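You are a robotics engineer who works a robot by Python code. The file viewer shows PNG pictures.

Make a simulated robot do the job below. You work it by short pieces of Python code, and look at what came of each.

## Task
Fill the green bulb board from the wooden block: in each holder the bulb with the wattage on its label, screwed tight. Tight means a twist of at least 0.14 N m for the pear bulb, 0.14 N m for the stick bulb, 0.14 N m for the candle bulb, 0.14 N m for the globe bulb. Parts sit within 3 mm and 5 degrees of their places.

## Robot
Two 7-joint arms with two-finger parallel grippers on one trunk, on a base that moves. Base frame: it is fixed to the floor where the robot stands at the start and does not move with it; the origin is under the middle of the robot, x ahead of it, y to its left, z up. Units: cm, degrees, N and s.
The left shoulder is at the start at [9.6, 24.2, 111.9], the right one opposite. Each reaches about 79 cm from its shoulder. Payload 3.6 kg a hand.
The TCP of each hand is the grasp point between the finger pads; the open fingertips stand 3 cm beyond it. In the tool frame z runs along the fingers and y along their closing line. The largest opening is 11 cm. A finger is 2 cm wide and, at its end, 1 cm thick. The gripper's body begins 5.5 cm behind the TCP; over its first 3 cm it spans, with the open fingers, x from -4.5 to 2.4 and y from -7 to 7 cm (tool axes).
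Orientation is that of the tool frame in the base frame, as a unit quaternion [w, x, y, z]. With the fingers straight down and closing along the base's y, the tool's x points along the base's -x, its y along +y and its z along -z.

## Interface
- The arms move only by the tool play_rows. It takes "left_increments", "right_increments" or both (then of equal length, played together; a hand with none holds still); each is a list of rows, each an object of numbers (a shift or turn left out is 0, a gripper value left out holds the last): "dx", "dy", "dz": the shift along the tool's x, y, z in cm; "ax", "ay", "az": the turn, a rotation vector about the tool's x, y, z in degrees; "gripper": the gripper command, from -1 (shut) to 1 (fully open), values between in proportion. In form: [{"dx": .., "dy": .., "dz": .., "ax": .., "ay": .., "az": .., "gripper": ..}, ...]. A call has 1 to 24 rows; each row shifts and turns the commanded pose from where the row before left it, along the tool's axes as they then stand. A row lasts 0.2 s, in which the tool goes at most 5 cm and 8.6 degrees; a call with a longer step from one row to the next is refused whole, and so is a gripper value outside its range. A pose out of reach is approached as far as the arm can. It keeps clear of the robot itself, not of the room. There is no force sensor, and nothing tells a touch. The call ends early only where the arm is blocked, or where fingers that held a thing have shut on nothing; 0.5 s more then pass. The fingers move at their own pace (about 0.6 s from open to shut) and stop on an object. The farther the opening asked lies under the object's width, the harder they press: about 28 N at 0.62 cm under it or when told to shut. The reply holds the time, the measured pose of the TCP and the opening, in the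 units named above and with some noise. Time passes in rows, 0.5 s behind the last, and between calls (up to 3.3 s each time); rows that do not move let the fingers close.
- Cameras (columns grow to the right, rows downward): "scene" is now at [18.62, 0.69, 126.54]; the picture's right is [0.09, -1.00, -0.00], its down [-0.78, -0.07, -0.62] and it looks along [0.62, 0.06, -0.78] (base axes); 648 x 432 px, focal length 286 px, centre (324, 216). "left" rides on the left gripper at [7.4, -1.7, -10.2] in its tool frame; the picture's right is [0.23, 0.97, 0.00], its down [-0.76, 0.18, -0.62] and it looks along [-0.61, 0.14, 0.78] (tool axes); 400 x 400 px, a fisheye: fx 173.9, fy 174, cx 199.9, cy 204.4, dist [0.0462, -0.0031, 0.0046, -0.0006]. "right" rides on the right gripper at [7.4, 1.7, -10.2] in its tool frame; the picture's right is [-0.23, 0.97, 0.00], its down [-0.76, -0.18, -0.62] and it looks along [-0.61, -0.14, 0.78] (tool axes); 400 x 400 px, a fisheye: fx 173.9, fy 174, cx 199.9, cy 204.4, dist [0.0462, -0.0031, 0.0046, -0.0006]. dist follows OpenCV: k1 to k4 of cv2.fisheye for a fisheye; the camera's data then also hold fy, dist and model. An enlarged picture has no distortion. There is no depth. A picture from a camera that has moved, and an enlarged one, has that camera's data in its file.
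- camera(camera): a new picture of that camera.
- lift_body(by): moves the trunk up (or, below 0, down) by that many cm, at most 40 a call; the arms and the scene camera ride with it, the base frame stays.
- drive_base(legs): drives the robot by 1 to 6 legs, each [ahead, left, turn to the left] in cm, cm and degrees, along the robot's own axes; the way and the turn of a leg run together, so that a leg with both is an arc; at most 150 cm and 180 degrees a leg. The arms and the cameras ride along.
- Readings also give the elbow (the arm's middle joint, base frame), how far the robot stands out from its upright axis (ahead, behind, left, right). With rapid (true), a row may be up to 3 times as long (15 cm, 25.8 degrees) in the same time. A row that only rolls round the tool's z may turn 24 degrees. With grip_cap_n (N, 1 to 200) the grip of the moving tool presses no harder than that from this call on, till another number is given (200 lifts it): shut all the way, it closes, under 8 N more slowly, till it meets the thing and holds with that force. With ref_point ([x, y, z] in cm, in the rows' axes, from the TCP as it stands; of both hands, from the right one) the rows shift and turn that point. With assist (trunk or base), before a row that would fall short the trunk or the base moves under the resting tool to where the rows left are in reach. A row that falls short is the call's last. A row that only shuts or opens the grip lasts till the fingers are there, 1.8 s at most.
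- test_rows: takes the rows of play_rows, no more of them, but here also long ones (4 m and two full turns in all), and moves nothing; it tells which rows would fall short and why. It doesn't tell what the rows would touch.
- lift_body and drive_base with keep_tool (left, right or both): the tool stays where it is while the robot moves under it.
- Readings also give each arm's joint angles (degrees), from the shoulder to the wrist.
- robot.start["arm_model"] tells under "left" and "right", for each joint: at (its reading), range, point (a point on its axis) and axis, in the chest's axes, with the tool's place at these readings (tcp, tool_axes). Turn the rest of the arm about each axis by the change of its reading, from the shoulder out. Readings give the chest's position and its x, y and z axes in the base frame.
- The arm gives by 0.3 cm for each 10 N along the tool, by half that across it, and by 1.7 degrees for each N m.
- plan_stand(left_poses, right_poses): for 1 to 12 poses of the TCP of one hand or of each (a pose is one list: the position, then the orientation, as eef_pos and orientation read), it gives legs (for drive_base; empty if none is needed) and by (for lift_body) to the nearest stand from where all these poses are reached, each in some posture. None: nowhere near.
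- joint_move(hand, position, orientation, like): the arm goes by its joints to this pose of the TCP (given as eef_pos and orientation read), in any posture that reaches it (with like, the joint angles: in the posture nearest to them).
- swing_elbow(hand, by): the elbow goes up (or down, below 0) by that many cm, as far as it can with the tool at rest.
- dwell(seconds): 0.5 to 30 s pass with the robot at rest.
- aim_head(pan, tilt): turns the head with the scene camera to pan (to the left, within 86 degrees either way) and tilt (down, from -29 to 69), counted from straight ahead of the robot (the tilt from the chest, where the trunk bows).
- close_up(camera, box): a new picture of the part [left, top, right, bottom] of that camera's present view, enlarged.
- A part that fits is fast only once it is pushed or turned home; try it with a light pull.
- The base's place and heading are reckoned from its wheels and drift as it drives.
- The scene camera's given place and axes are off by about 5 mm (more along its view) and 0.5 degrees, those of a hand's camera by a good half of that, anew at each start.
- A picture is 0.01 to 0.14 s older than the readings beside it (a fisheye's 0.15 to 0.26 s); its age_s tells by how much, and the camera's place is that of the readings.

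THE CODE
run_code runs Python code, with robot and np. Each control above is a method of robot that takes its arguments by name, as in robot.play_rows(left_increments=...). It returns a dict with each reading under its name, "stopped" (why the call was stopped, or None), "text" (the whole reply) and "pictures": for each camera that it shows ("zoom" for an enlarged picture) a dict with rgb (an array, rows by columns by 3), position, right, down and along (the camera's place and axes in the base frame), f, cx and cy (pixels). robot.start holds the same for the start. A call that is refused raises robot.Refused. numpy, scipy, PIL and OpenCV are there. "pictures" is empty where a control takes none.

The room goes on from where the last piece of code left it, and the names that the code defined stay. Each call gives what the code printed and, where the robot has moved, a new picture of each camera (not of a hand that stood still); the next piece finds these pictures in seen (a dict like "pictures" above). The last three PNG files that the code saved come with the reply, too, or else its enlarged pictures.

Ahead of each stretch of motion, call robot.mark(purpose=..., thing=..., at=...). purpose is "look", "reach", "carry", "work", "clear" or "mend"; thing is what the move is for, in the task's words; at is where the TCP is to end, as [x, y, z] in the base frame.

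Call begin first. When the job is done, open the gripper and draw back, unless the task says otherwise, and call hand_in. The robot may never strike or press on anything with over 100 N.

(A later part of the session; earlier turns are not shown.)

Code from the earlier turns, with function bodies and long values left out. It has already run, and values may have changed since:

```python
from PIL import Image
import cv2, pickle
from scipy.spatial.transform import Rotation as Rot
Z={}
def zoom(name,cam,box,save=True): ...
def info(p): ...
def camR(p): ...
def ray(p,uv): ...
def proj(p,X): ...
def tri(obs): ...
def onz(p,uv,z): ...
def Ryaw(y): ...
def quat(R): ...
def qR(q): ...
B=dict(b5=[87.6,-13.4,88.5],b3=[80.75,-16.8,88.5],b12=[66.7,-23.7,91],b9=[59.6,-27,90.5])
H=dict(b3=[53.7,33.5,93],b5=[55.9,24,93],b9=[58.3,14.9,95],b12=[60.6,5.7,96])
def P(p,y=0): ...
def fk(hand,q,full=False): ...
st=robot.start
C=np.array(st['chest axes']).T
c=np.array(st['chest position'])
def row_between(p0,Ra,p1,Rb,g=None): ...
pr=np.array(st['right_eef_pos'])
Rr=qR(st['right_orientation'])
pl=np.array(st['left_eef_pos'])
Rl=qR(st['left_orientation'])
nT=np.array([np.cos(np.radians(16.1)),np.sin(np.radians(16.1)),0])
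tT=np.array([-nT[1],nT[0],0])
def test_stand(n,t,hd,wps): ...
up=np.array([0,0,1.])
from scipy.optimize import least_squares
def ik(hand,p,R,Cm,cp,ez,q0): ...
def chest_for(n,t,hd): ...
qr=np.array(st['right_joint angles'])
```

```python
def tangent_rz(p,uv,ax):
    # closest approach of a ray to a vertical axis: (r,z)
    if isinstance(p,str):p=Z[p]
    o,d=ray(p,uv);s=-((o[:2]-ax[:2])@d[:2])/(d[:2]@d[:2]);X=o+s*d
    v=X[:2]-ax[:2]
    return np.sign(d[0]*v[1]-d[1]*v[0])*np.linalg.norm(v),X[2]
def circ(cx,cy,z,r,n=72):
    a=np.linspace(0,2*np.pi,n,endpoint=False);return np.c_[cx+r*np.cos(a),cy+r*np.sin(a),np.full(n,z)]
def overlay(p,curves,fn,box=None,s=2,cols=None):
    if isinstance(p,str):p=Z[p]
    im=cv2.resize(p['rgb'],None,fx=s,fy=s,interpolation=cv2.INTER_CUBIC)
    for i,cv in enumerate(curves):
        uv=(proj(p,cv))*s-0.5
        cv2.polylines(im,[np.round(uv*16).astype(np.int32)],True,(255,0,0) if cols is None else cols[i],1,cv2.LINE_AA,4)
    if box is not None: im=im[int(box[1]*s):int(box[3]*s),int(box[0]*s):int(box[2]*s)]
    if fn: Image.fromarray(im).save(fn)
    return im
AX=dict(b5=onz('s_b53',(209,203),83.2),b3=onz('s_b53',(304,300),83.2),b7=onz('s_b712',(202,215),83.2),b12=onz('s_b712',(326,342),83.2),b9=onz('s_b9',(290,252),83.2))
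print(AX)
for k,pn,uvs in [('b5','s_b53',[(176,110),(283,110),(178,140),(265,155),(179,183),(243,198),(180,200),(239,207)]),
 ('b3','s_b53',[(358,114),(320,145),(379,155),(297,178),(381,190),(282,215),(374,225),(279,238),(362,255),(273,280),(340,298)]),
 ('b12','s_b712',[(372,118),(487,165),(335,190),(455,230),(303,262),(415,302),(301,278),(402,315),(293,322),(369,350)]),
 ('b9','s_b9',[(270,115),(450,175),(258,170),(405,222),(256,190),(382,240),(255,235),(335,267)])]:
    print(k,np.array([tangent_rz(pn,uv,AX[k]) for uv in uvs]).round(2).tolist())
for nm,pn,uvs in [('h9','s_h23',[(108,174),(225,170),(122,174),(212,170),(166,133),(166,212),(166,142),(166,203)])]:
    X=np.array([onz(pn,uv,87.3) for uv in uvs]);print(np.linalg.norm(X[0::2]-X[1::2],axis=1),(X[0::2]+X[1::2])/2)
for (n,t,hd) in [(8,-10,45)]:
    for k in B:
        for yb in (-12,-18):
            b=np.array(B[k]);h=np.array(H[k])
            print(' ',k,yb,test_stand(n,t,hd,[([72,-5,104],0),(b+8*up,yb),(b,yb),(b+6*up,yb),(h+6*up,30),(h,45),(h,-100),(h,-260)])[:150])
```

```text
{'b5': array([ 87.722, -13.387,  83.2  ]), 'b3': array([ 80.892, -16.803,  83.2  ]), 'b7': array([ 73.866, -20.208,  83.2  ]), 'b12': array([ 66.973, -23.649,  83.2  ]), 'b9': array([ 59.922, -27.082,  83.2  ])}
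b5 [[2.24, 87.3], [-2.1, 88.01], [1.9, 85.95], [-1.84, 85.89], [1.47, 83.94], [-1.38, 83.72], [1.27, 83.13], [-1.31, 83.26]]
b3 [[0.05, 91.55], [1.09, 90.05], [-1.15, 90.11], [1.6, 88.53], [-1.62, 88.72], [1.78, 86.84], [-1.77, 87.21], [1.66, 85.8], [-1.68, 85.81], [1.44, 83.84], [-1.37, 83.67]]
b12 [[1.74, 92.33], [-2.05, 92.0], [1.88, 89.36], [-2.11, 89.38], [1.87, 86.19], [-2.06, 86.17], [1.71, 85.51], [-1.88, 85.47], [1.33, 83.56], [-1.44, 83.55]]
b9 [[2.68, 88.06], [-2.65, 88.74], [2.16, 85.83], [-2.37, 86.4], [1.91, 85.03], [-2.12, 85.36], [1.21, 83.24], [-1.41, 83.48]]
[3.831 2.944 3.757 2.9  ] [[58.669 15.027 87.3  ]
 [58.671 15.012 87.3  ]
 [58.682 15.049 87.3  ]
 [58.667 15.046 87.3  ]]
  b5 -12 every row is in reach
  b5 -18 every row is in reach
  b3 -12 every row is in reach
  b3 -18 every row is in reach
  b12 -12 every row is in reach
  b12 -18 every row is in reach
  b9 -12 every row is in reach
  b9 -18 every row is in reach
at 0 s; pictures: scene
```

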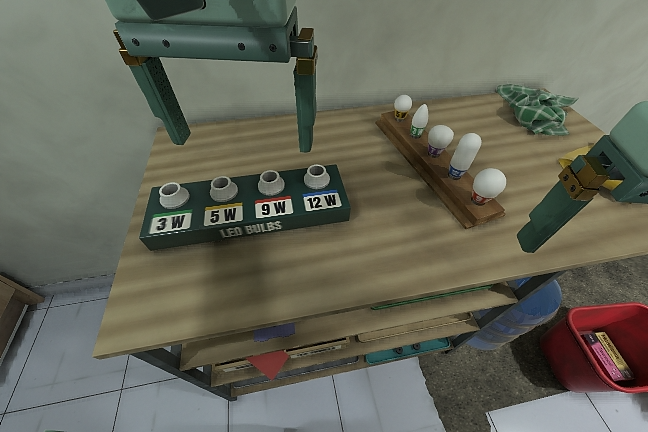

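```python
def zoom_at(name,cam,X,pic,half=None,save=True):
    uv=proj(pic,np.array(X,float))[0]
    if cam=='scene':
        w=half or 54;h=w*2/3;W,Hh=648,432
    else:
        w=h=half or 33.4;W,Hh=400,400
    u=np.clip(uv[0],w,W-w);v=np.clip(uv[1],h,Hh-h)
    return zoom(name,cam,[u-w,v-h,u+w,v+h],save)
for k in ('b5','b9','b12'): zoom_at('l0_h'+k,'left',H[k][:2]+[87.3],Z['l0'],save=False)
tgt=8*nT-10*tT;d=tgt[:2]-np.array([-.34,.17]);th=np.radians(45)
M=np.array([[np.sin(th),-(1-np.cos(th))],[1-np.cos(th),np.sin(th)]])/th
al=np.linalg.solve(M,d);print(tgt,al)
robot.mark(purpose='reach',thing='5 W globe bulb',at=[87.7,-13.4,88.8])
r=robot.drive_base(legs=[[float(al[0]),float(al[1]),45.0]]);print(r['text'])
r=robot.aim_head(pan=-43,tilt=44);print(r['text'])
last=r
```

```text
[10.459 -7.389  0.   ] [  7.27  -11.408]
time: 2.7
left_eef_pos: [31.17, 28.41, 112.93]
left_orientation: [0.0, -0.388, 0.922, 0.0]
left_grip_width: 10.98
left_joint angles: [131.0, 31.5, -84.4, 110.9, -102.4, 123.9, -139.8]
left_elbow: [7.49, 43.76, 125.65]
right_eef_pos: [50.93, 1.17, 107.55]
right_orientation: [-0.001, -0.387, 0.922, 0.0]
right_grip_width: 11.03
right_joint angles: [118.2, 59.0, -73.3, 134.3, -111.0, 132.9, -148.6]
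right_elbow: [64.78, -22.5, 117.62]
trunk travel left (down, up): [-23.6, 52.7]
robot x, y, heading: [10.53, -7.41, 45.8]
stands out: [45.8, 32.4, 44.1, 56.2]
chest position: [16.13, -1.88, 112.31]
chest axes: [[0.6843, 0.6977, -0.2119], [-0.7139, 0.7002, 0.0001], [0.1484, 0.1512, 0.9773]]
head pan, tilt: [5.1, 51.4]
time: 4.3
left_eef_pos: [31.15, 28.39, 112.94]
left_orientation: [0.0, -0.388, 0.922, 0.0]
left_grip_width: 10.98
left_joint angles: [131.0, 31.5, -84.4, 110.9, -102.4, 123.9, -139.8]
left_elbow: [7.33, 43.64, 125.73]
right_eef_pos: [50.91, 1.15, 107.56]
right_orientation: [0.0, -0.387, 0.922, 0.0]
right_grip_width: 11.03
right_joint angles: [118.2, 59.0, -73.3, 134.3, -111.0, 132.9, -148.6]
right_elbow: [64.78, -22.5, 117.62]
trunk travel left (down, up): [-23.6, 52.7]
robot x, y, heading: [10.52, -7.4, 45.7]
stands out: [45.8, 32.4, 44.1, 56.2]
chest position: [16.1, -1.89, 112.32]
chest axes: [[0.6847, 0.6975, -0.2116], [-0.7136, 0.7005, 0.0001], [0.1483, 0.151, 0.9773]]
head pan, tilt: [-43.1, 43.9]
at 4 s; pictures: scene, right, left, 086_zoom.png, 087_zoom.png, 088_zoom.png
```

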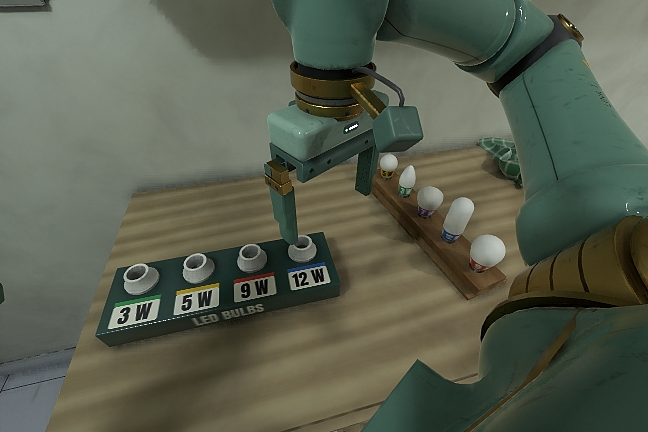

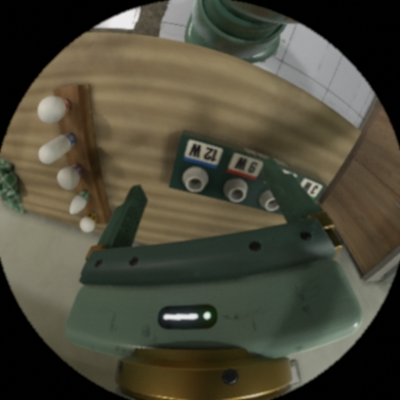

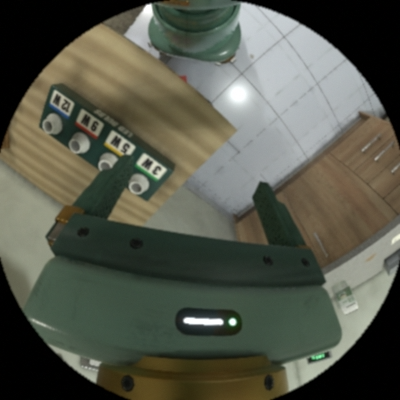

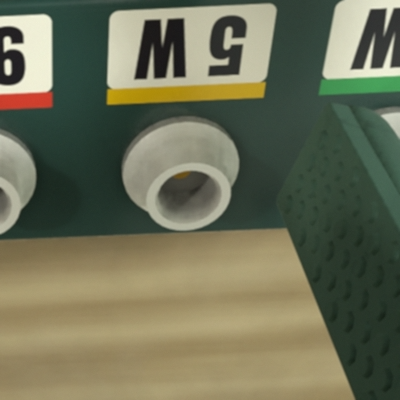

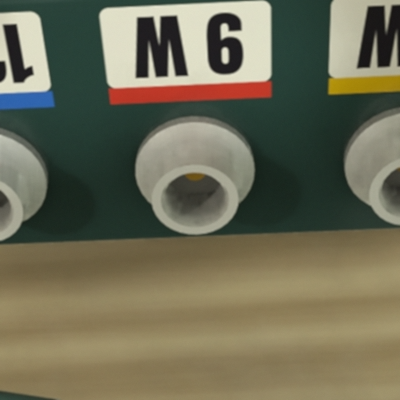

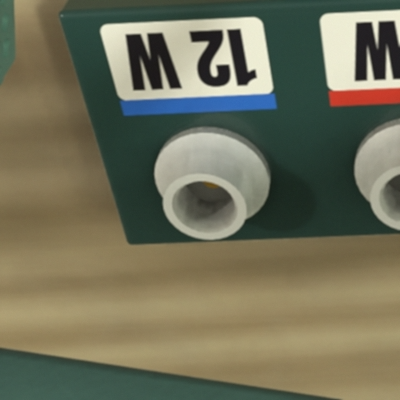

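```python
P1=dict(seen);st1=last
for k,v in P1.items(): print(k,info(v))
def montage(ims,fn,cols=3,size=None):
    if size: ims=[cv2.resize(i,size,interpolation=cv2.INTER_AREA) for i in ims]
    h=max(i.shape[0] for i in ims);w=max(i.shape[1] for i in ims);rows=-(-len(ims)//cols)
    M=np.zeros((rows*h,cols*w,3),np.uint8)
    for j,i in enumerate(ims): M[(j//cols)*h:(j//cols)*h+i.shape[0],(j%cols)*w:(j%cols)*w+i.shape[1]]=i
    Image.fromarray(M).save(fn)
for k in H:
    for cam in ('scene','left','right'):
        zoom_at(cam[0]+'1_h'+k,cam,H[k][:2]+[86.5],P1[cam],save=False)
for k in AX:
    for cam in ('scene','right'):
        zoom_at(cam[0]+'1_'+k,cam,AX[k]+4*up,P1[cam],save=False)
montage([Z[c_+'1_h'+k]['rgb'] for c_ in 'lr' for k in H],'m1.png',4)
montage([Z['s1_h'+k]['rgb'] for k in H],'m2.png',2)
montage([Z['r1_'+k]['rgb'] for k in AX],'m3.png',3)
print(info(Z['r1_b5']),info(Z['r1_hb12']))
```

```text
scene {'position': array([ 26.72,   0.79, 127.61]), 'right': array([ 0.043, -0.999,  0.   ]), 'down': array([-0.693, -0.03 , -0.72 ]), 'along': array([ 0.719,  0.031, -0.694]), 'f': 285.5, 'cx': 324.0, 'cy': 216.0, 'age_s': 0.021}
right {'position': array([ 44.42,  -2.92, 117.68]), 'right': array([-0.536,  0.844, -0.001]), 'down': array([0.661, 0.42 , 0.621]), 'along': array([ 0.525,  0.332, -0.784]), 'f': 173.9, 'cx': 199.9, 'cy': 204.4, 'fy': 174.0, 'dist': array([ 0.046, -0.003,  0.005, -0.001]), 'model': 'fisheye', 'age_s': 0.224}
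left {'position': array([ 27.22,  22.  , 123.13]), 'right': array([-0.855,  0.519,  0.   ]), 'down': array([0.407, 0.669, 0.621]), 'along': array([ 0.322,  0.531, -0.783]), 'f': 173.9, 'cx': 199.9, 'cy': 204.4, 'fy': 174.0, 'dist': array([ 0.046, -0.003,  0.005, -0.001]), 'model': 'fisheye', 'age_s': 0.254}
{'position': array([ 44.42,  -2.92, 117.68]), 'right': array([-0.536,  0.844, -0.001]), 'down': array([0.661, 0.42 , 0.621]), 'along': array([ 0.525,  0.332, -0.784]), 'f': 653.1, 'cx': 717.6, 'cy': 106.8, 'age_s': 0.224} {'position': array([ 44.42,  -2.92, 117.68]), 'right': array([-0.536,  0.844, -0.001]), 'down': array([0.661, 0.42 , 0.621]), 'along': array([ 0.525,  0.332, -0.784]), 'f': 996.4, 'cx': 240.2, 'cy': 347.4, 'age_s': 0.224}
at 4 s; pictures: m1.png, m2.png, m3.png
```

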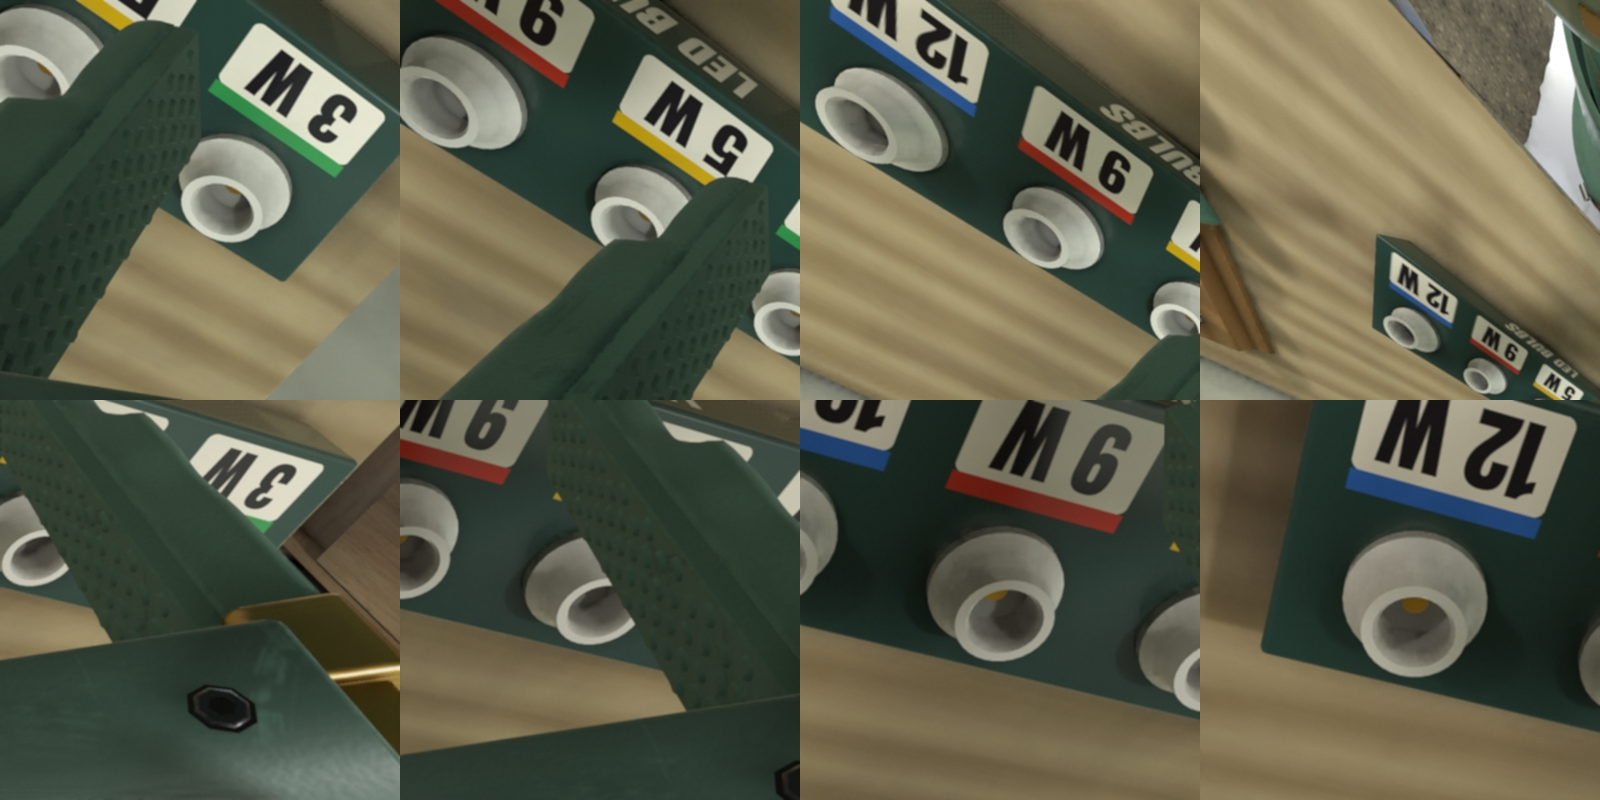

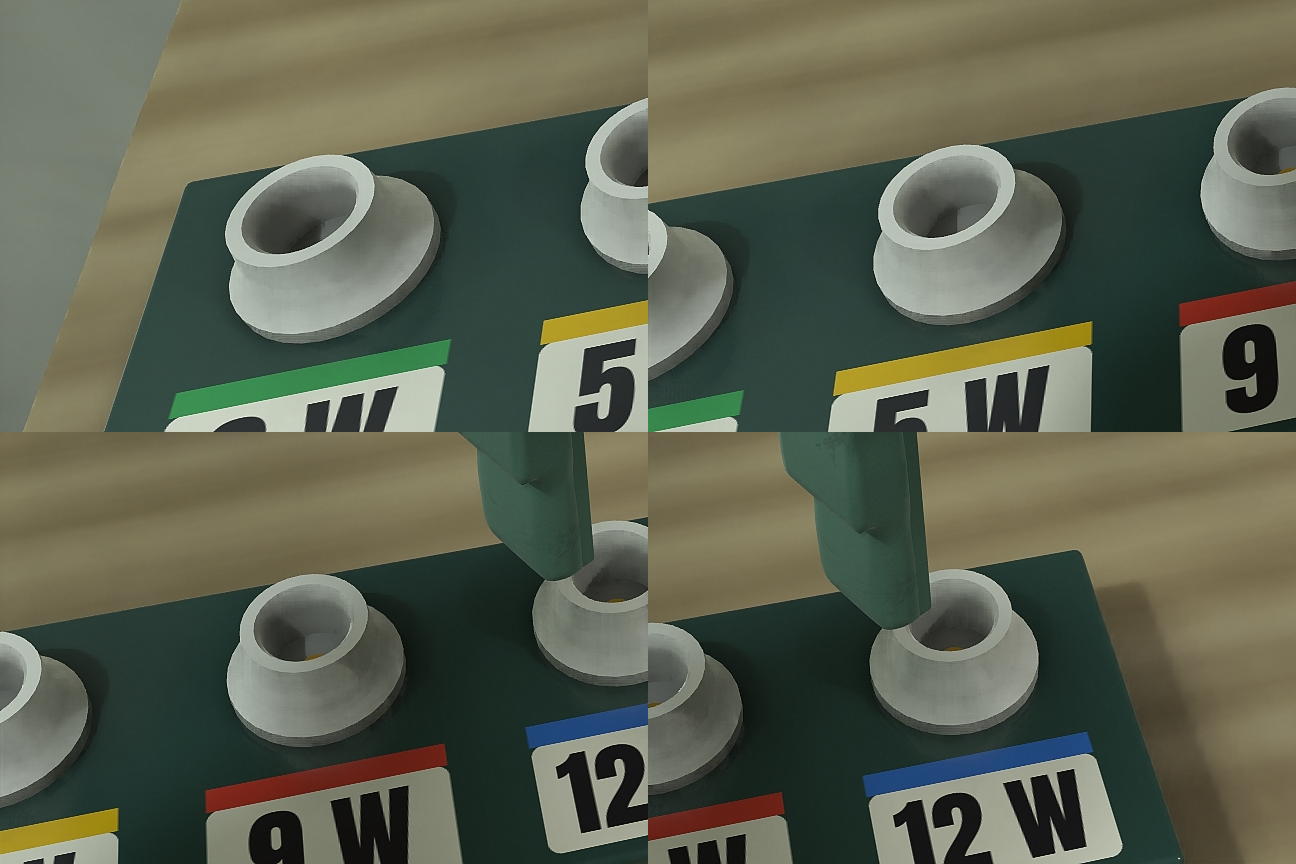

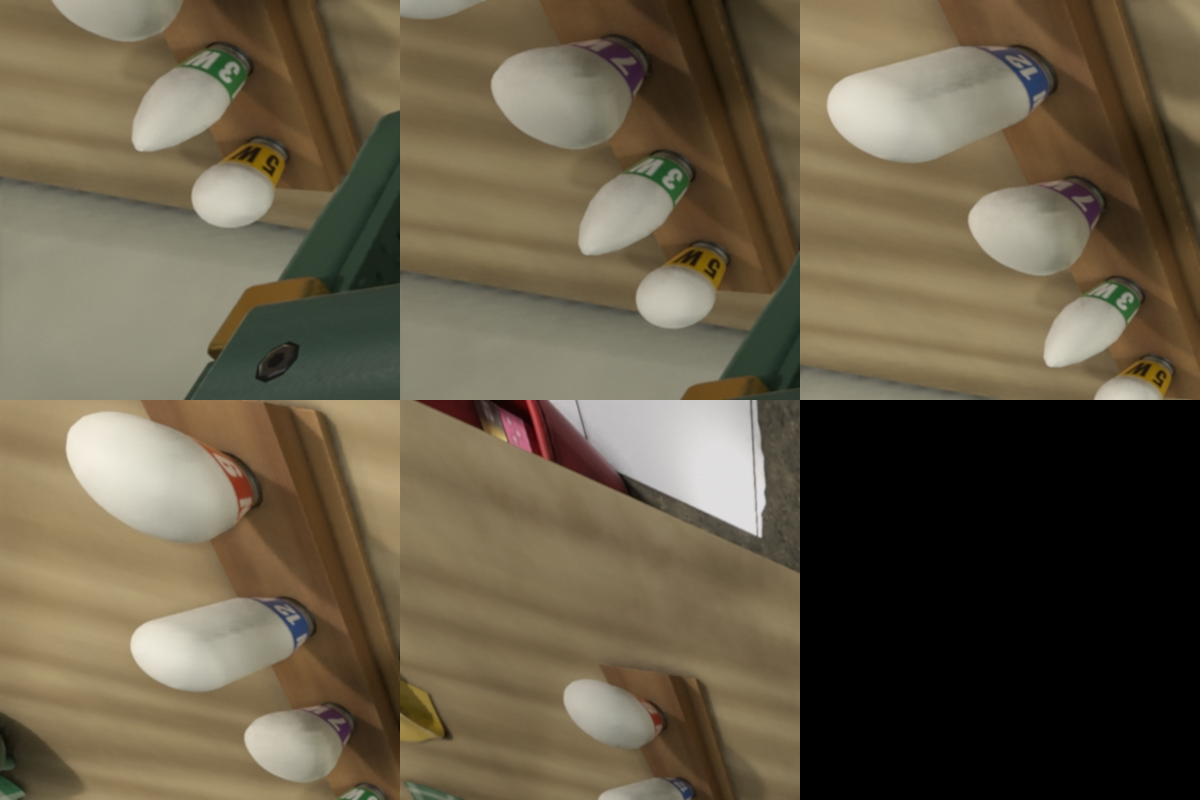

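```python
from scipy.ndimage import map_coordinates, gaussian_filter
def gray(p,s=0.8): return gaussian_filter(p['rgb'].astype(float).mean(2),s)
def edge_search(G,uv,nrm,w,sign,minc=2.0):
    ts=np.arange(-w,w+.01,0.25)
    pts=uv[:,None,:]+ts[None,:,None]*nrm[:,None,:]
    I=map_coordinates(G,[pts[...,1]-0.5,pts[...,0]-0.5],order=3,mode='nearest')
    g=np.gradient(I,0.25,axis=1);g=np.abs(g) if sign==0 else g*sign
    j=g.argmax(1);m=g.max(1);ok=(j>0)&(j<len(ts)-1)&(m>minc)
    out=uv+ts[j][:,None]*nrm
    ok&=(out[:,0]>1)&(out[:,1]>1)&(out[:,0]<G.shape[1]-1)&(out[:,1]<G.shape[0]-1)
    return out,ok
def rays(p,uv):
    d=np.c_[(uv[:,0]-p['cx'])/p['f'],(uv[:,1]-p['cy'])/p['f'],np.ones(len(uv))]@camR(p).T
    return d/np.linalg.norm(d,axis=1)[:,None]
def onzs(p,uv,z):
    d=rays(p,uv);o=np.array(p['position']);return o+d*((z-o[2])/d[:,2])[:,None]
def circ_edges(p,G,x,y,z,r,w,sign,n=72):
    uv=proj(p,circ(x,y,z,r,n));t=np.roll(uv,-1,0)-np.roll(uv,1,0);nr=np.c_[t[:,1],-t[:,0]];nr/=np.linalg.norm(nr,axis=1)[:,None]
    if ((uv-uv.mean(0))*nr).sum()<0:nr=-nr
    return edge_search(G,uv,nr,w,sign)
def fit_rim(p,xy,z=87.3,ro=1.9,ri=1.46,search=1.2):
    G=gray(p);Gs=gray(p,1.2);best=None
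    for s in (0.96,1,1.04):
      for dx in np.arange(-search,search+.01,0.08):
        for dy in np.arange(-search,search+.01,0.08):
            X=np.vstack([circ(xy[0]+dx,xy[1]+dy,z,rr*s,24) for rr in (ri-.15,(ri+ro)/2,ro+.15)]);uv=proj(p,X)
            I=map_coordinates(Gs,[uv[:,1]-.5,uv[:,0]-.5],order=1,mode='nearest').reshape(3,-1)
            sc=np.clip(I[1]-I[0],-25,25).sum()+np.clip(I[1]-I[2],-25,25).sum()
            if best is None or sc>best[0]:best=(sc,xy[0]+dx,xy[1]+dy,s)
    v=np.array([best[1],best[2],ro*best[3],ri*best[3]])
    px=p['f']/np.linalg.norm(np.r_[v[:2],z]-p['position'])
    for w in (0.2,0.1,0.07):
        eo,oo=circ_edges(p,G,v[0],v[1],z,v[2],max(w*px,1.2),-1);ei,oi=circ_edges(p,G,v[0],v[1],z,v[3],max(w*px,1.2),1)
        eo=eo[oo];ei=ei[oi];Xo=onzs(p,eo,z)[:,:2];Xi=onzs(p,ei,z)[:,:2]
        f=lambda v:np.r_[np.linalg.norm(Xo-v[:2],axis=1)-v[2],np.linalg.norm(Xi-v[:2],axis=1)-v[3]]
        s=least_squares(f,v,loss='cauchy',f_scale=0.015);v=s.x
    res=f(v);g=np.abs(res)<0.04
    return v,eo[g[:len(eo)]],ei[g[len(eo):]],res[g].std()
RIM=[]
HX={'b3':[53.9,33.4],'b5':[56.3,24.2],'b9':[58.7,15.0],'b12':[61.0,5.9]}
lst=[('s_h01','b3',0),('s_h01','b5',0),('s_h23','b9',0),('s_h23','b12',0)]+[('l0_h'+k,k,0) for k in('b5','b9','b12')]+[('s1_h'+k,k,1) for k in H]+[('l1_hb3','b3',1),('l1_hb5','b5',1),('l1_hb9','b9',1),('l1_hb9','b12',1),('r1_hb5','b5',1),('r1_hb9','b9',1),('r1_hb12','b12',1)]
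for nm,k,sd in lst:
    v,eo,ei,sg=fit_rim(Z[nm],HX[k]);print(nm,k,v,len(eo),len(ei),round(sg,3));RIM.append((nm,k,sd,v,eo,ei))
```

```text
s_h01 b3 [53.56  33.211  1.888  1.482] 71 71 0.008
s_h01 b5 [56.118 24.109  1.883  1.476] 70 69 0.009
s_h23 b9 [58.665 15.034  1.879  1.474] 70 69 0.009
s_h23 b12 [61.206  5.983  1.876  1.469] 70 66 0.009
l0_hb5 b5 [55.664 23.856  1.909  1.476] 70 65 0.011
l0_hb9 b9 [58.316 14.686  1.906  1.471] 71 66 0.013
l0_hb12 b12 [60.975  5.529  1.906  1.474] 70 68 0.012
s1_hb3 b3 [53.37  33.637  1.895  1.486] 71 70 0.007
s1_hb5 b5 [56.003 24.527  1.89   1.483] 71 67 0.008
s1_hb9 b9 [58.629 15.441  1.887  1.479] 71 63 0.009
s1_hb12 b12 [61.248  6.376  1.879  1.473] 54 51 0.009
l1_hb3 b3 [53.038 33.411  1.909  1.475] 71 71 0.012
l1_hb5 b5 [55.777 24.263  1.915  1.468] 42 42 0.013
l1_hb9 b9 [58.515 15.102  1.919  1.48 ] 70 49 0.014
l1_hb9 b12 [61.263  5.924  1.92   1.486] 65 66 0.014
r1_hb5 b5 [55.627 24.487  1.895  1.457] 50 48 0.007
r1_hb9 b9 [58.255 15.451  1.893  1.466] 68 58 0.009
r1_hb12 b12 [60.89   6.381  1.896  1.463] 70 61 0.011
at 4 s; pictures: none, as the robot has not moved
```

```python
zoom('r1_b9','right',[28,75,104,151],False)
montage([Z['s1_'+k]['rgb'] for k in ('b5','b3','b12','b9')],'m1.png',2)
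montage([cv2.resize(Z[k]['rgb'],None,fx=2,fy=2,interpolation=cv2.INTER_CUBIC) for k in ('r1_b9','r1_b5')],'m2.png',2)
montage([cv2.resize(Z[k]['rgb'],None,fx=2,fy=2,interpolation=cv2.INTER_CUBIC) for k in ('r_bulbs','l_bulbs')],'m3.png',2)
r=robot.camera(camera='right');print(r.keys(),r['text'],info(r['pictures']['right']))
r=robot.camera(camera='right');print(info(r['pictures']['right']))
```

```text
dict_keys(['stopped', 'text', 'taken', 'pictures']) taken {'position': array([ 44.42,  -2.92, 117.68]), 'right': array([-0.536,  0.844, -0.001]), 'down': array([0.661, 0.42 , 0.621]), 'along': array([ 0.525,  0.332, -0.784]), 'f': 173.9, 'cx': 199.9, 'cy': 204.4, 'fy': 174.0, 'dist': array([ 0.046, -0.003,  0.005, -0.001]), 'model': 'fisheye', 'age_s': 0.224}
{'position': array([ 44.42,  -2.92, 117.68]), 'right': array([-0.536,  0.844, -0.001]), 'down': array([0.661, 0.42 , 0.621]), 'along': array([ 0.525,  0.332, -0.784]), 'f': 173.9, 'cx': 199.9, 'cy': 204.4, 'fy': 174.0, 'dist': array([ 0.046, -0.003,  0.005, -0.001]), 'model': 'fisheye', 'age_s': 0.224}
at 4 s; pictures: m1.png, m2.png, m3.png
```

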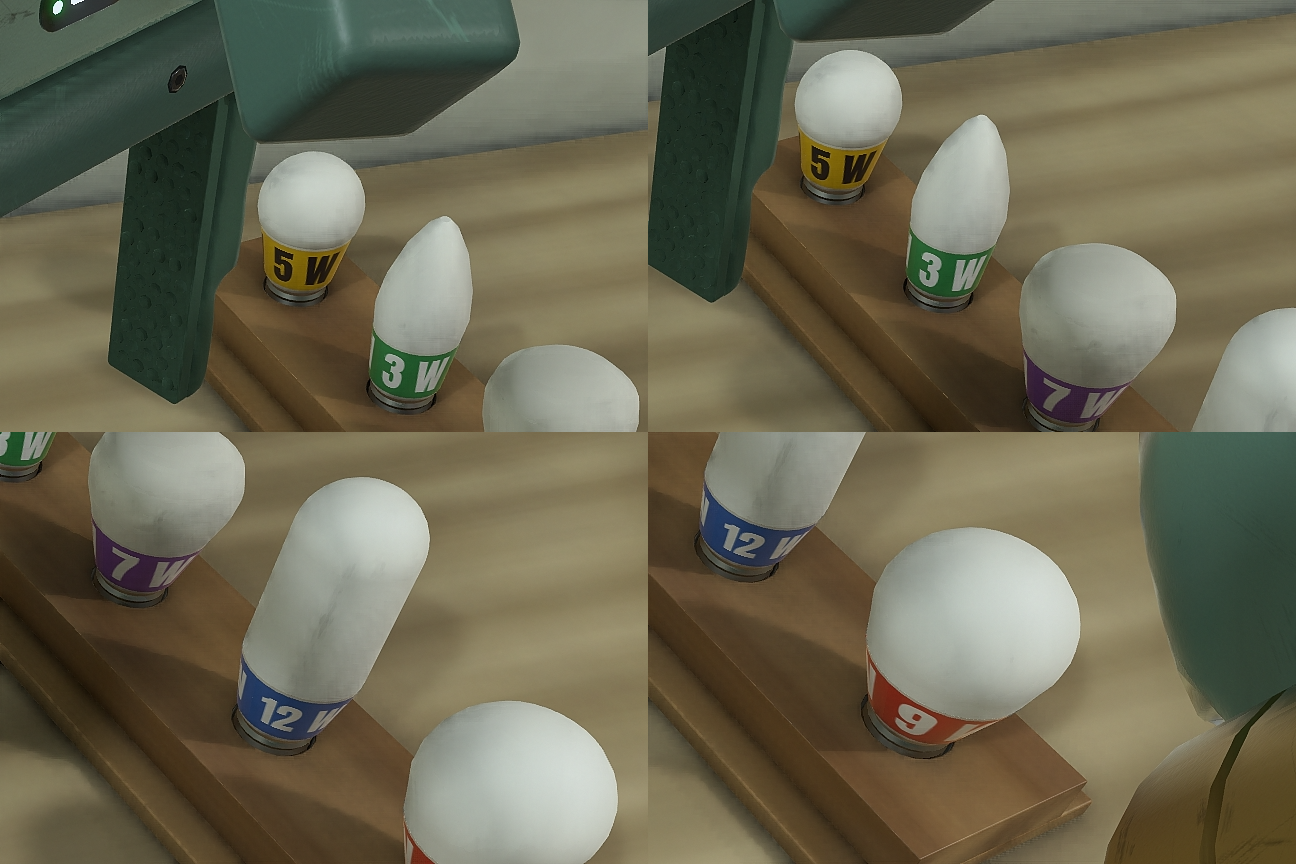

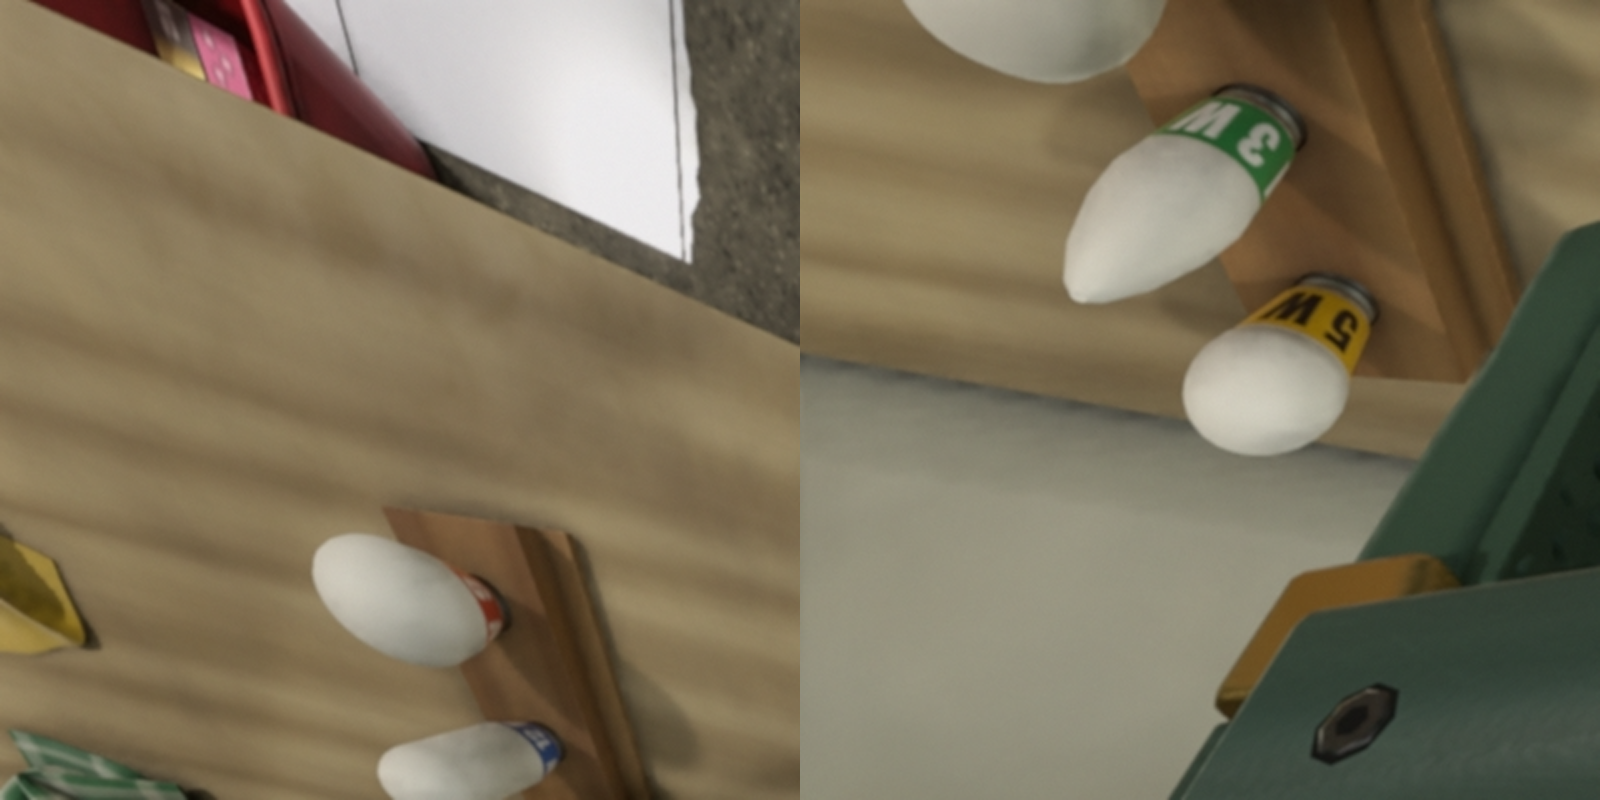

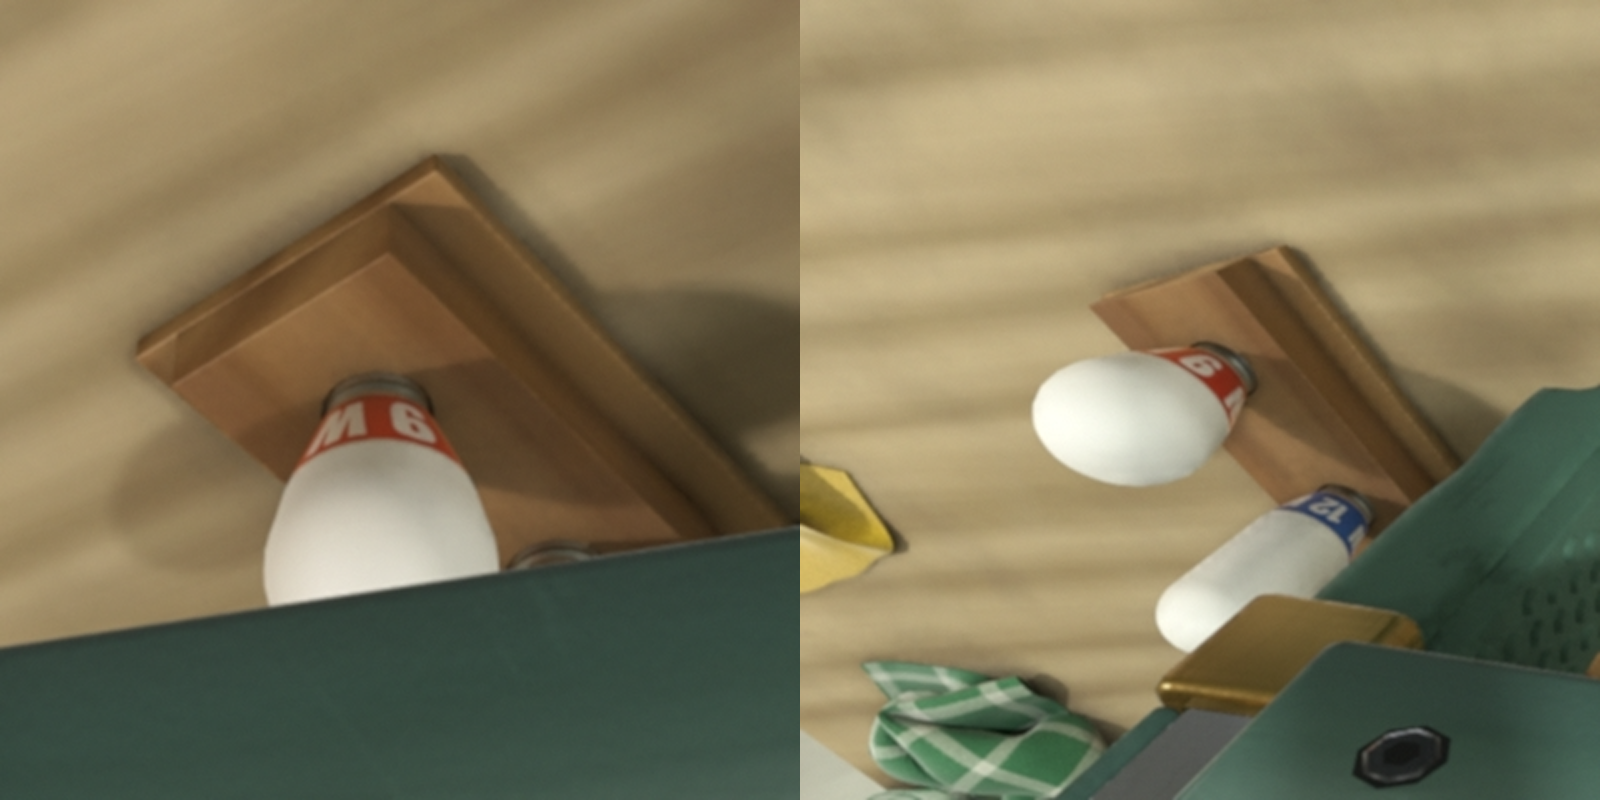

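```python
def cone_pts(p,d,al,a):
    e1=up-(up@d)*d;e1/=np.linalg.norm(e1);e2=np.cross(d,e1)
    D=np.cos(al)*d+np.sin(al)*(np.cos(a)[:,None]*e1+np.sin(a)[:,None]*e2)
    return proj(p,p['position']+30*D)
def fit_cone(p,uv0,al,arc=100,ws=(0.25,0.12,0.05),sign=-1,a=None):
    if isinstance(p,str):p=Z[p]
    G=gaussian_filter(p['rgb'][...,2].astype(float),0.8);d=ray(p,uv0)[1]
    if a is None:a=np.radians(np.linspace(-arc,arc,60))
    for w in ws:
        uv=cone_pts(p,d,al,a);nr=cone_pts(p,d,al*1.01,a)-uv;L=np.linalg.norm(nr,axis=1);nr/=L[:,None]
        e,ok=edge_search(G,uv,nr,max(1.5,w*100*L.mean()),sign);D=rays(p,e[ok])
        e1=np.cross(d,[1,0,0.3]);e1/=np.linalg.norm(e1);e2=np.cross(d,e1)
        def mk(v): x=d+v[0]*e1+v[1]*e2;return x/np.linalg.norm(x)
        f=lambda v:(np.arccos(D@mk(v))-v[2])/al
        s=least_squares(f,[0,0,al],loss='cauchy',f_scale=0.01,x_scale=0.01);res=f(s.x);d=mk(s.x);al=s.x[2]
    return proj(p,p['position']+30*d)[0],al,int((np.abs(res)<0.02).sum()),np.median(np.abs(res))
OBS=[]  # (frame id, picture, feature, uv, sigma(rad), angular radius or None)
FR={'s_h01':'s0','s_h23':'s0','s_b53':'s0','s_b712':'s0','s_b9':'s0','l_bulbs':'l0','r_bulbs':'r0'}
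def frame(nm): return FR.get(nm,nm.split('_')[0])
for nm,k,sd,v,eo,ei in RIM: OBS.append((frame(nm),nm,'h'+k,proj(Z[nm],np.r_[v[:2],87.3])[0],3e-4))
for nm,k,uv,r_,dist in [('s_b53','b5',(229,109),2.2,80),('s1_b5','b5',(311,203),2.2,74),('r1_b5','b5',(233,194),2.2,53.5),
    ('s_b712','b12',(425,150),2.0,64),('s1_b12','b12',(363,106),2.0,59),('r1_b12','b12',(182,253),2.0,40),
    ('s_b9','b9',(361,150),2.8,63),('s1_b9','b9',(328,187),2.8,58.5),('r1_b12','b9',(143,73),2.8,41),('l_bulbs','b9',(162,211),2.8,57),('r_bulbs','b9',(191,282),2.8,45)]:
    c_,al_,n_,m_=fit_cone(nm,uv,r_/dist,arc=90 if k=='b12' else 110);print(nm,k,c_,round(np.sin(al_)*dist,3),n_,round(m_,4))
    if n_>35: OBS.append((frame(nm),nm,'c'+k,c_,6e-4))
OBS+=[('s0','s_b53','tip3',(357,116),1e-3),('s1','s1_b5','tip3',(445,218),1e-3),('r1','r1_b5','tip3',(139.5,148),1.5e-3),
 ('s0','s_b9','k1',(284,367),1e-3),('s1','s1_b9','k1',(302,412),1e-3),('r0','r_bulbs','k1',(195,126),1.5e-3),('l0','l_bulbs','k1',(208.5,136),1.5e-3),
 ('s0','s_b9','k2',(451,311),1e-3),('s1','s1_b9','k2',(439,350),1e-3),('r0','r_bulbs','k2',(85.5,192),1.5e-3),('l0','l_bulbs','k2',(145,153),1.5e-3),('r1','r1_b9','k2',(191.5,254),1.5e-3)]
CAMN={'s':0,'l':1,'r':2}
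def corr(p,m,fr=None,od=None):
    Rc=camR(p);o=np.array(p['position'])+Rc@m[:3];Rc=Rc@Rot.from_rotvec(m[3:],degrees=True).as_matrix()
    if fr is not None: o=o+fr[:3];Rc=Rot.from_rotvec(fr[3:],degrees=True).as_matrix()@Rc
    if od is not None:
        Rz=Rot.from_euler('z',od[2],degrees=True).as_matrix();o=Rz@o+np.r_[od[:2],0];Rc=Rz@Rc
    return o,Rc
def BA(obs,verbose=True):
    feats=sorted({o[2] for o in obs});frs=sorted({o[0] for o in obs})
    X0=np.array([tri([(o[1],o[3]) for o in obs if o[2]==f])[0] for f in feats])
    fp={o[0]:Z[o[1]] for o in obs}
    dc=np.array([camR(Z[o[1]]).T@ray(Z[o[1]],o[3])[1] for o in obs]);sg=np.array([o[4] for o in obs])
    fi=np.array([frs.index(o[0]) for o in obs]);xi=np.array([feats.index(o[2]) for o in obs])
    nf=len(frs)
    def un(v): return v[:18].reshape(3,6),v[18:21],v[21:21+6*nf].reshape(nf,6),v[21+6*nf:].reshape(-1,3)
    hi=[feats.index('h'+k) for k in ('b3','b5','b9','b12')]
    def f(v,raw=False):
        m,od,fr,X=un(v)
        cs=[corr(fp[n],m[CAMN[n[0]]],fr[i],od if n[1:]=='0' else None) for i,n in enumerate(frs)]
        O=np.array([a for a,b in cs])[fi];Rm=np.array([b for a,b in cs])[fi]
        d=np.einsum('nij,ni->nj',Rm,X[xi]-O);d/=np.linalg.norm(d,axis=1)[:,None]
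        e=(d-dc)/sg[:,None]
        if raw:return np.linalg.norm(e,axis=1)
        Hh=X[hi]
        return np.r_[e.ravel(),(m/np.array([[.35,.35,.6,.35,.35,.35],[.2,.2,.35,.2,.2,.2],[.2,.2,.35,.2,.2,.2]])).ravel(),od/np.array([1,1,1.5]),(fr/np.array([.03,.03,.03,.05,.05,.05])).ravel(),np.diff(Hh[:,2])/0.01,np.diff(Hh[:,:2],2,axis=0).ravel()/0.02,(X[feats.index('k1'),2]-X[feats.index('k2'),2])/0.02]
    s=least_squares(f,np.r_[np.zeros(21+6*nf),X0.ravel()],loss='soft_l1',f_scale=2)
    m,od,fr,X=un(s.x);sd=np.sqrt(np.diag(np.linalg.inv(s.jac.T@s.jac)));sm,so,sf,sX=un(sd)
    if verbose:
        print('cost',s.cost,'n',len(obs),'\nmount',m,'\n',sm,'odo',od)
        for a,b,c_ in zip(feats,X,sX):print(a,b,c_)
        e=f(s.x,True);print('large',[(o[1],o[2],round(x,1)) for o,x in zip(obs,e) if x>2.5])
    return m,od,dict(zip(frs,fr)),dict(zip(feats,X))
MNT,ODO,FRC,FX=BA(OBS)
```

```text
s_b53 b5 [228.863 114.023] 2.163 60 0.0003
s1_b5 b5 [311.126 204.976] 2.168 60 0.0011
r1_b5 b5 [234.277 193.958] 2.18 60 0.0018
s_b712 b12 [420.932 151.687] 1.936 60 0.0008
s1_b12 b12 [358.717 108.109] 1.947 60 0.002
r1_b12 b12 [186.286 255.971] 1.962 60 0.0025
s_b9 b9 [357.794 147.721] 2.682 60 0.002
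s1_b9 b9 [324.842 186.6  ] 2.675 60 0.0024
r1_b12 b9 [155.793  82.118] 2.694 54 0.0023
l_bulbs b9 [165.079 211.212] 2.679 59 0.0015
r_bulbs b9 [190.575 284.575] 2.708 18 0.0005
cost 47.16061340174416 n 40 
mount [[-0.082  0.24  -0.746  0.036  0.21  -0.138]
 [ 0.237 -0.015  0.12  -0.137 -0.07   0.224]
 [-0.149 -0.087 -0.364 -0.021  0.283 -0.024]] 
 [[0.119 0.169 0.178 0.151 0.132 0.115]
 [0.141 0.162 0.223 0.138 0.124 0.124]
 [0.158 0.14  0.244 0.137 0.137 0.127]] odo [-0.142  0.077  0.343]
cb12 [ 66.942 -23.718  91.849] [0.42  0.276 0.395]
cb5 [ 87.647 -13.076  87.713] [0.992 0.29  0.65 ]
cb9 [ 59.839 -27.223  88.312] [0.351 0.291 0.412]
hb12 [60.58   6.249 87.625] [0.342 0.135 0.408]
hb3 [52.645 33.433 87.621] [0.287 0.302 0.408]
hb5 [55.293 24.37  87.622] [0.302 0.233 0.408]
hb9 [57.937 15.308 87.624] [0.321 0.174 0.408]
k1 [ 54.943 -26.037  83.052] [0.324 0.274 0.454]
k2 [ 57.875 -32.071  83.049] [0.346 0.327 0.454]
tip3 [ 80.334 -16.411  92.051] [0.916 0.338 0.613]
large [('s1_b9', 'k1', np.float64(13.8))]
at 4 s; pictures: none, as the robot has not moved
```

```python
OBS=[o for o in OBS if not(o[1]=='s1_b9' and o[2]=='k1')]
MNT,ODO,FRC,FX=BA(OBS,False);print(FX['cb5'])
def yaw_of(R): return np.degrees(np.arctan2(-R[1,0],-R[0,0]))
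def g_of(w): return float(np.clip(w/5.5-1,-1,1))
cmd=dict(p=np.array(last['right_eef_pos']),yaw=yaw_of(qR(last['right_orientation'])),g=1.0)
LOG=[]
def show(r):
    R=qR(r['right_orientation']);y=yaw_of(R);dy=(y-cmd['yaw']+180)%360-180
    print('t',r['time'],'stopped',r['stopped'],'pos',r['right_eef_pos'],'err',(np.array(r['right_eef_pos'])-cmd['p']).round(2),'yaw',round(cmd['yaw']+dy,2),'yawerr',round(dy,2),'tilt',np.degrees(R[:2,2]).round(2),'w',r['right_grip_width'],'\n  q',r['right_joint angles'],'elbow',r['right_elbow'],'chest',r['chest position'],r['robot x, y, heading'])
def bez(P,s):
    P=[np.array(p,float)[None,:] for p in P];s=np.asarray(s)[:,None]
    while len(P)>1:P=[(1-s)*a+s*b for a,b in zip(P[:-1],P[1:])]
    return P[0]
def profile(n,ramp=3):
    k=np.arange(n)+.5;v=np.minimum(1,np.minimum(k,n-k)/min(ramp,n/2));return np.cumsum(v)/v.sum()
def plan(ctrl,yaw=None,w=None,vmax=4.0,wmax=8.4,ramp=2.5,yspan=(0,1),gspan=(0,1)):
    yaw=cmd['yaw'] if yaw is None else yaw
    s=np.linspace(0,1,400);Pp=bez([cmd['p']]+list(ctrl),s);L=np.r_[0,np.cumsum(np.linalg.norm(np.diff(Pp,axis=0),axis=1))]+s*1e-9
    n=2
    while True:
        u=profile(n,ramp);uy=np.clip((u-yspan[0])/(yspan[1]-yspan[0]),0,1)
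        if np.diff(np.r_[0,u]).max()*L[-1]<=vmax and np.diff(np.r_[0,uy]).max()*abs(yaw-cmd['yaw'])<=wmax:break
        n+=1
    pts=bez([cmd['p']]+list(ctrl),np.interp(u*L[-1],L,s));ys=cmd['yaw']+uy*(yaw-cmd['yaw'])
    ug=np.clip((u-gspan[0])/(gspan[1]-gspan[0]),0,1)
    gs=[None]*n if w is None else cmd['g']+ug*(g_of(w)-cmd['g'])
    return list(zip(pts,ys,gs))
def to_rows(tr,p=None,y=None):
    p=cmd['p'] if p is None else p;y=cmd['yaw'] if y is None else y;rows=[]
    for p1,y1,g in tr:
        d=Ryaw(y).T@(p1-p);r={k:round(float(v),4) for k,v in zip(('dx','dy','dz','az'),(*d,-(y1-y))) if abs(v)>5e-5}
        if g is not None:r['gripper']=round(float(g),4)
        if not r:r={'dz':0.0}
        rows.append(r);p,y=p1,y1
    return rows
def test(tr):
    k=-(-len(tr)//24);return robot.test_rows(right_increments=to_rows(tr[::-1][::k][::-1]))['text']
def play(tr,**kw):
    global last
    for i in range(0,len(tr),24):
        ch=tr[i:i+24];r=robot.play_rows(right_increments=to_rows(ch),**kw);last=r
        cmd['p']=np.array(ch[-1][0]);cmd['yaw']=float(ch[-1][1])
        for _,_,g in ch:
            if g is not None:cmd['g']=float(g)
        LOG.append((dict(cmd),{k:v for k,v in r.items() if k!='pictures'}));show(r)
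        if r['stopped']: print(r['text']);raise RuntimeError('stopped')
    return r
b=FX['cb5']
tr=plan([[b[0]-6,b[1]+3,104],[b[0],b[1],101],[b[0],b[1],95.5]],yaw=-15,w=7.0)
print(len(tr),test(tr+[(np.r_[b[:2],88.4],-15,None)]))
if test(tr)=='every row is in reach':
    robot.mark(purpose='reach',thing='5 W globe bulb',at=[float(b[0]),float(b[1]),88.4])
    r=play(tr);print(r['text'])
```

```text
[ 88.032 -13.189  87.449]
14 every row is in reach
t 7.5 stopped None pos [87.96, -13.19, 95.45] err [-0.07 -0.   -0.05] yaw -15.17 yawerr -0.17 tilt [-0.02 -0.11] w 7.0 
  q [104.3, 72.4, -87.5, 65.7, -129.9, 116.0, -164.7] elbow [63.45, -28.82, 112.1] chest [16.1, -1.9, 112.32] [10.52, -7.4, 45.7]
time: 7.5
left_eef_pos: [31.15, 28.39, 112.95]
left_orientation: [0.0, -0.388, 0.922, 0.0]
left_grip_width: 10.98
left_joint angles: [131.0, 31.5, -84.4, 110.9, -102.4, 123.9, -139.8]
left_elbow: [7.33, 43.64, 125.73]
right_eef_pos: [87.96, -13.19, 95.45]
right_orientation: [0.0, 0.132, 0.991, -0.001]
right_grip_width: 7.0
right_joint angles: [104.3, 72.4, -87.5, 65.7, -129.9, 116.0, -164.7]
right_elbow: [63.45, -28.82, 112.1]
right joints allow a turn about the tool's z of: [350.0, -10.0]
trunk travel left (down, up): [-23.6, 52.7]
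robot x, y, heading: [10.52, -7.4, 45.7]
stands out: [56.1, 32.4, 44.1, 65.2]
chest position: [16.1, -1.9, 112.32]
chest axes: [[0.6847, 0.6975, -0.2116], [-0.7136, 0.7005, 0.0001], [0.1483, 0.1509, 0.9774]]
head pan, tilt: [-43.1, 43.9]
at 8 s; pictures: scene, right
```

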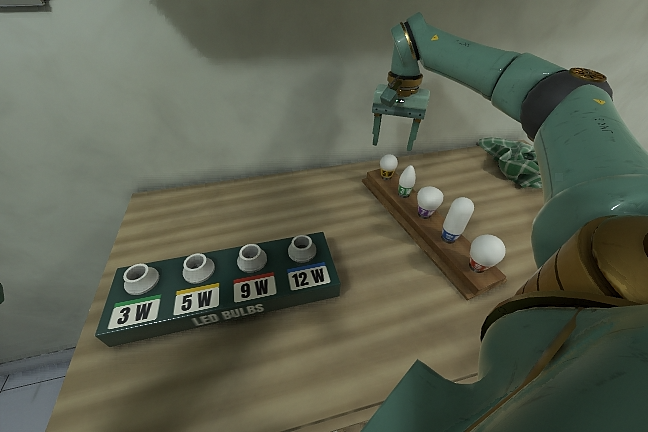

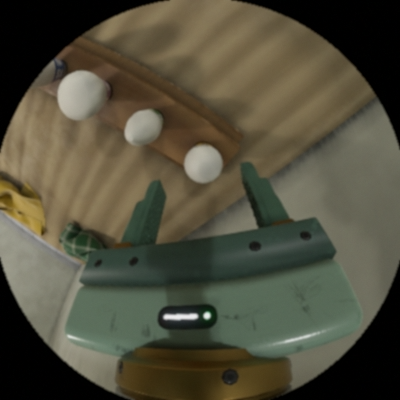

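```python
P2=dict(seen);st2=last;print(info(P2['scene']),info(P2['right']))
zoom_at('r2_b5','right',FX['cb5'],P2['right'],save=False)
zoom_at('r2_b3','right',FX['tip3']-3*up,P2['right'],save=False)
zoom('r2_f','right',[115,110,305,300],False)
zoom_at('s2_f','scene',cmd['p']-2*up,P2['scene'],save=False)
zoom_at('s1_hb12n','scene',FX['hb12'],P2['scene'],save=False)
p=Z['r2_b5'];dist=np.linalg.norm(FX['cb5']-p['position'])
c_,al_,n_,m_=fit_cone(p,proj(p,FX['cb5'])[0],2.17/dist,arc=180);print(c_,np.sin(al_)*dist,n_,m_)
OBS.append(('r2','r2_b5','cb5',c_,4e-4))
montage([cv2.resize(Z[k]['rgb'],None,fx=2,fy=2,interpolation=cv2.INTER_CUBIC) for k in ('r2_b5','r2_b3')],'m1.png',2)
overlay('r2_f',[],'m2.png');overlay('s2_f',[],'m3.png')
MNT,ODO,FRC,FX=BA(OBS)
```

```text
{'position': array([ 26.73,   0.78, 127.61]), 'right': array([ 0.043, -0.999,  0.   ]), 'down': array([-0.693, -0.03 , -0.72 ]), 'along': array([ 0.719,  0.03 , -0.694]), 'f': 285.5, 'cx': 324.0, 'cy': 216.0, 'age_s': 0.042} {'position': array([ 81.33,  -9.53, 105.68]), 'right': array([ 0.472,  0.881, -0.003]), 'down': array([ 0.691, -0.369,  0.622]), 'along': array([ 0.547, -0.295, -0.783]), 'f': 173.9, 'cx': 199.9, 'cy': 204.4, 'fy': 174.0, 'dist': array([ 0.046, -0.003,  0.005, -0.001]), 'model': 'fisheye', 'age_s': 0.211}
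[219.998 256.092] 2.1402825811177535 60 0.0020100615953908036
cost 9.393724178148485 n 40 
mount [[-0.098  0.144 -0.768 -0.052  0.269 -0.173]
 [ 0.267  0.005  0.206 -0.175 -0.089  0.19 ]
 [-0.242 -0.093 -0.291 -0.063  0.229 -0.061]] 
 [[0.12  0.165 0.161 0.148 0.112 0.102]
 [0.136 0.152 0.175 0.138 0.114 0.109]
 [0.134 0.128 0.172 0.123 0.11  0.114]] odo [-0.187  0.111  0.296]
cb12 [ 67.25  -23.958  91.622] [0.235 0.232 0.292]
cb5 [ 89.143 -13.47   86.778] [0.142 0.13  0.264]
cb9 [ 60.095 -27.495  88.05 ] [0.171 0.235 0.292]
hb12 [60.833  6.24  87.359] [0.205 0.097 0.284]
hb3 [52.838 33.6   87.357] [0.21  0.176 0.285]
hb5 [55.505 24.479 87.357] [0.207 0.134 0.285]
hb9 [58.168 15.36  87.358] [0.205 0.104 0.285]
k1 [ 55.07  -26.146  82.766] [0.164 0.216 0.308]
k2 [ 58.097 -32.36   82.765] [0.164 0.252 0.308]
tip3 [ 81.072 -16.703  91.603] [0.78  0.303 0.543]
large []
at 8 s; pictures: m1.png, m2.png, m3.png
```

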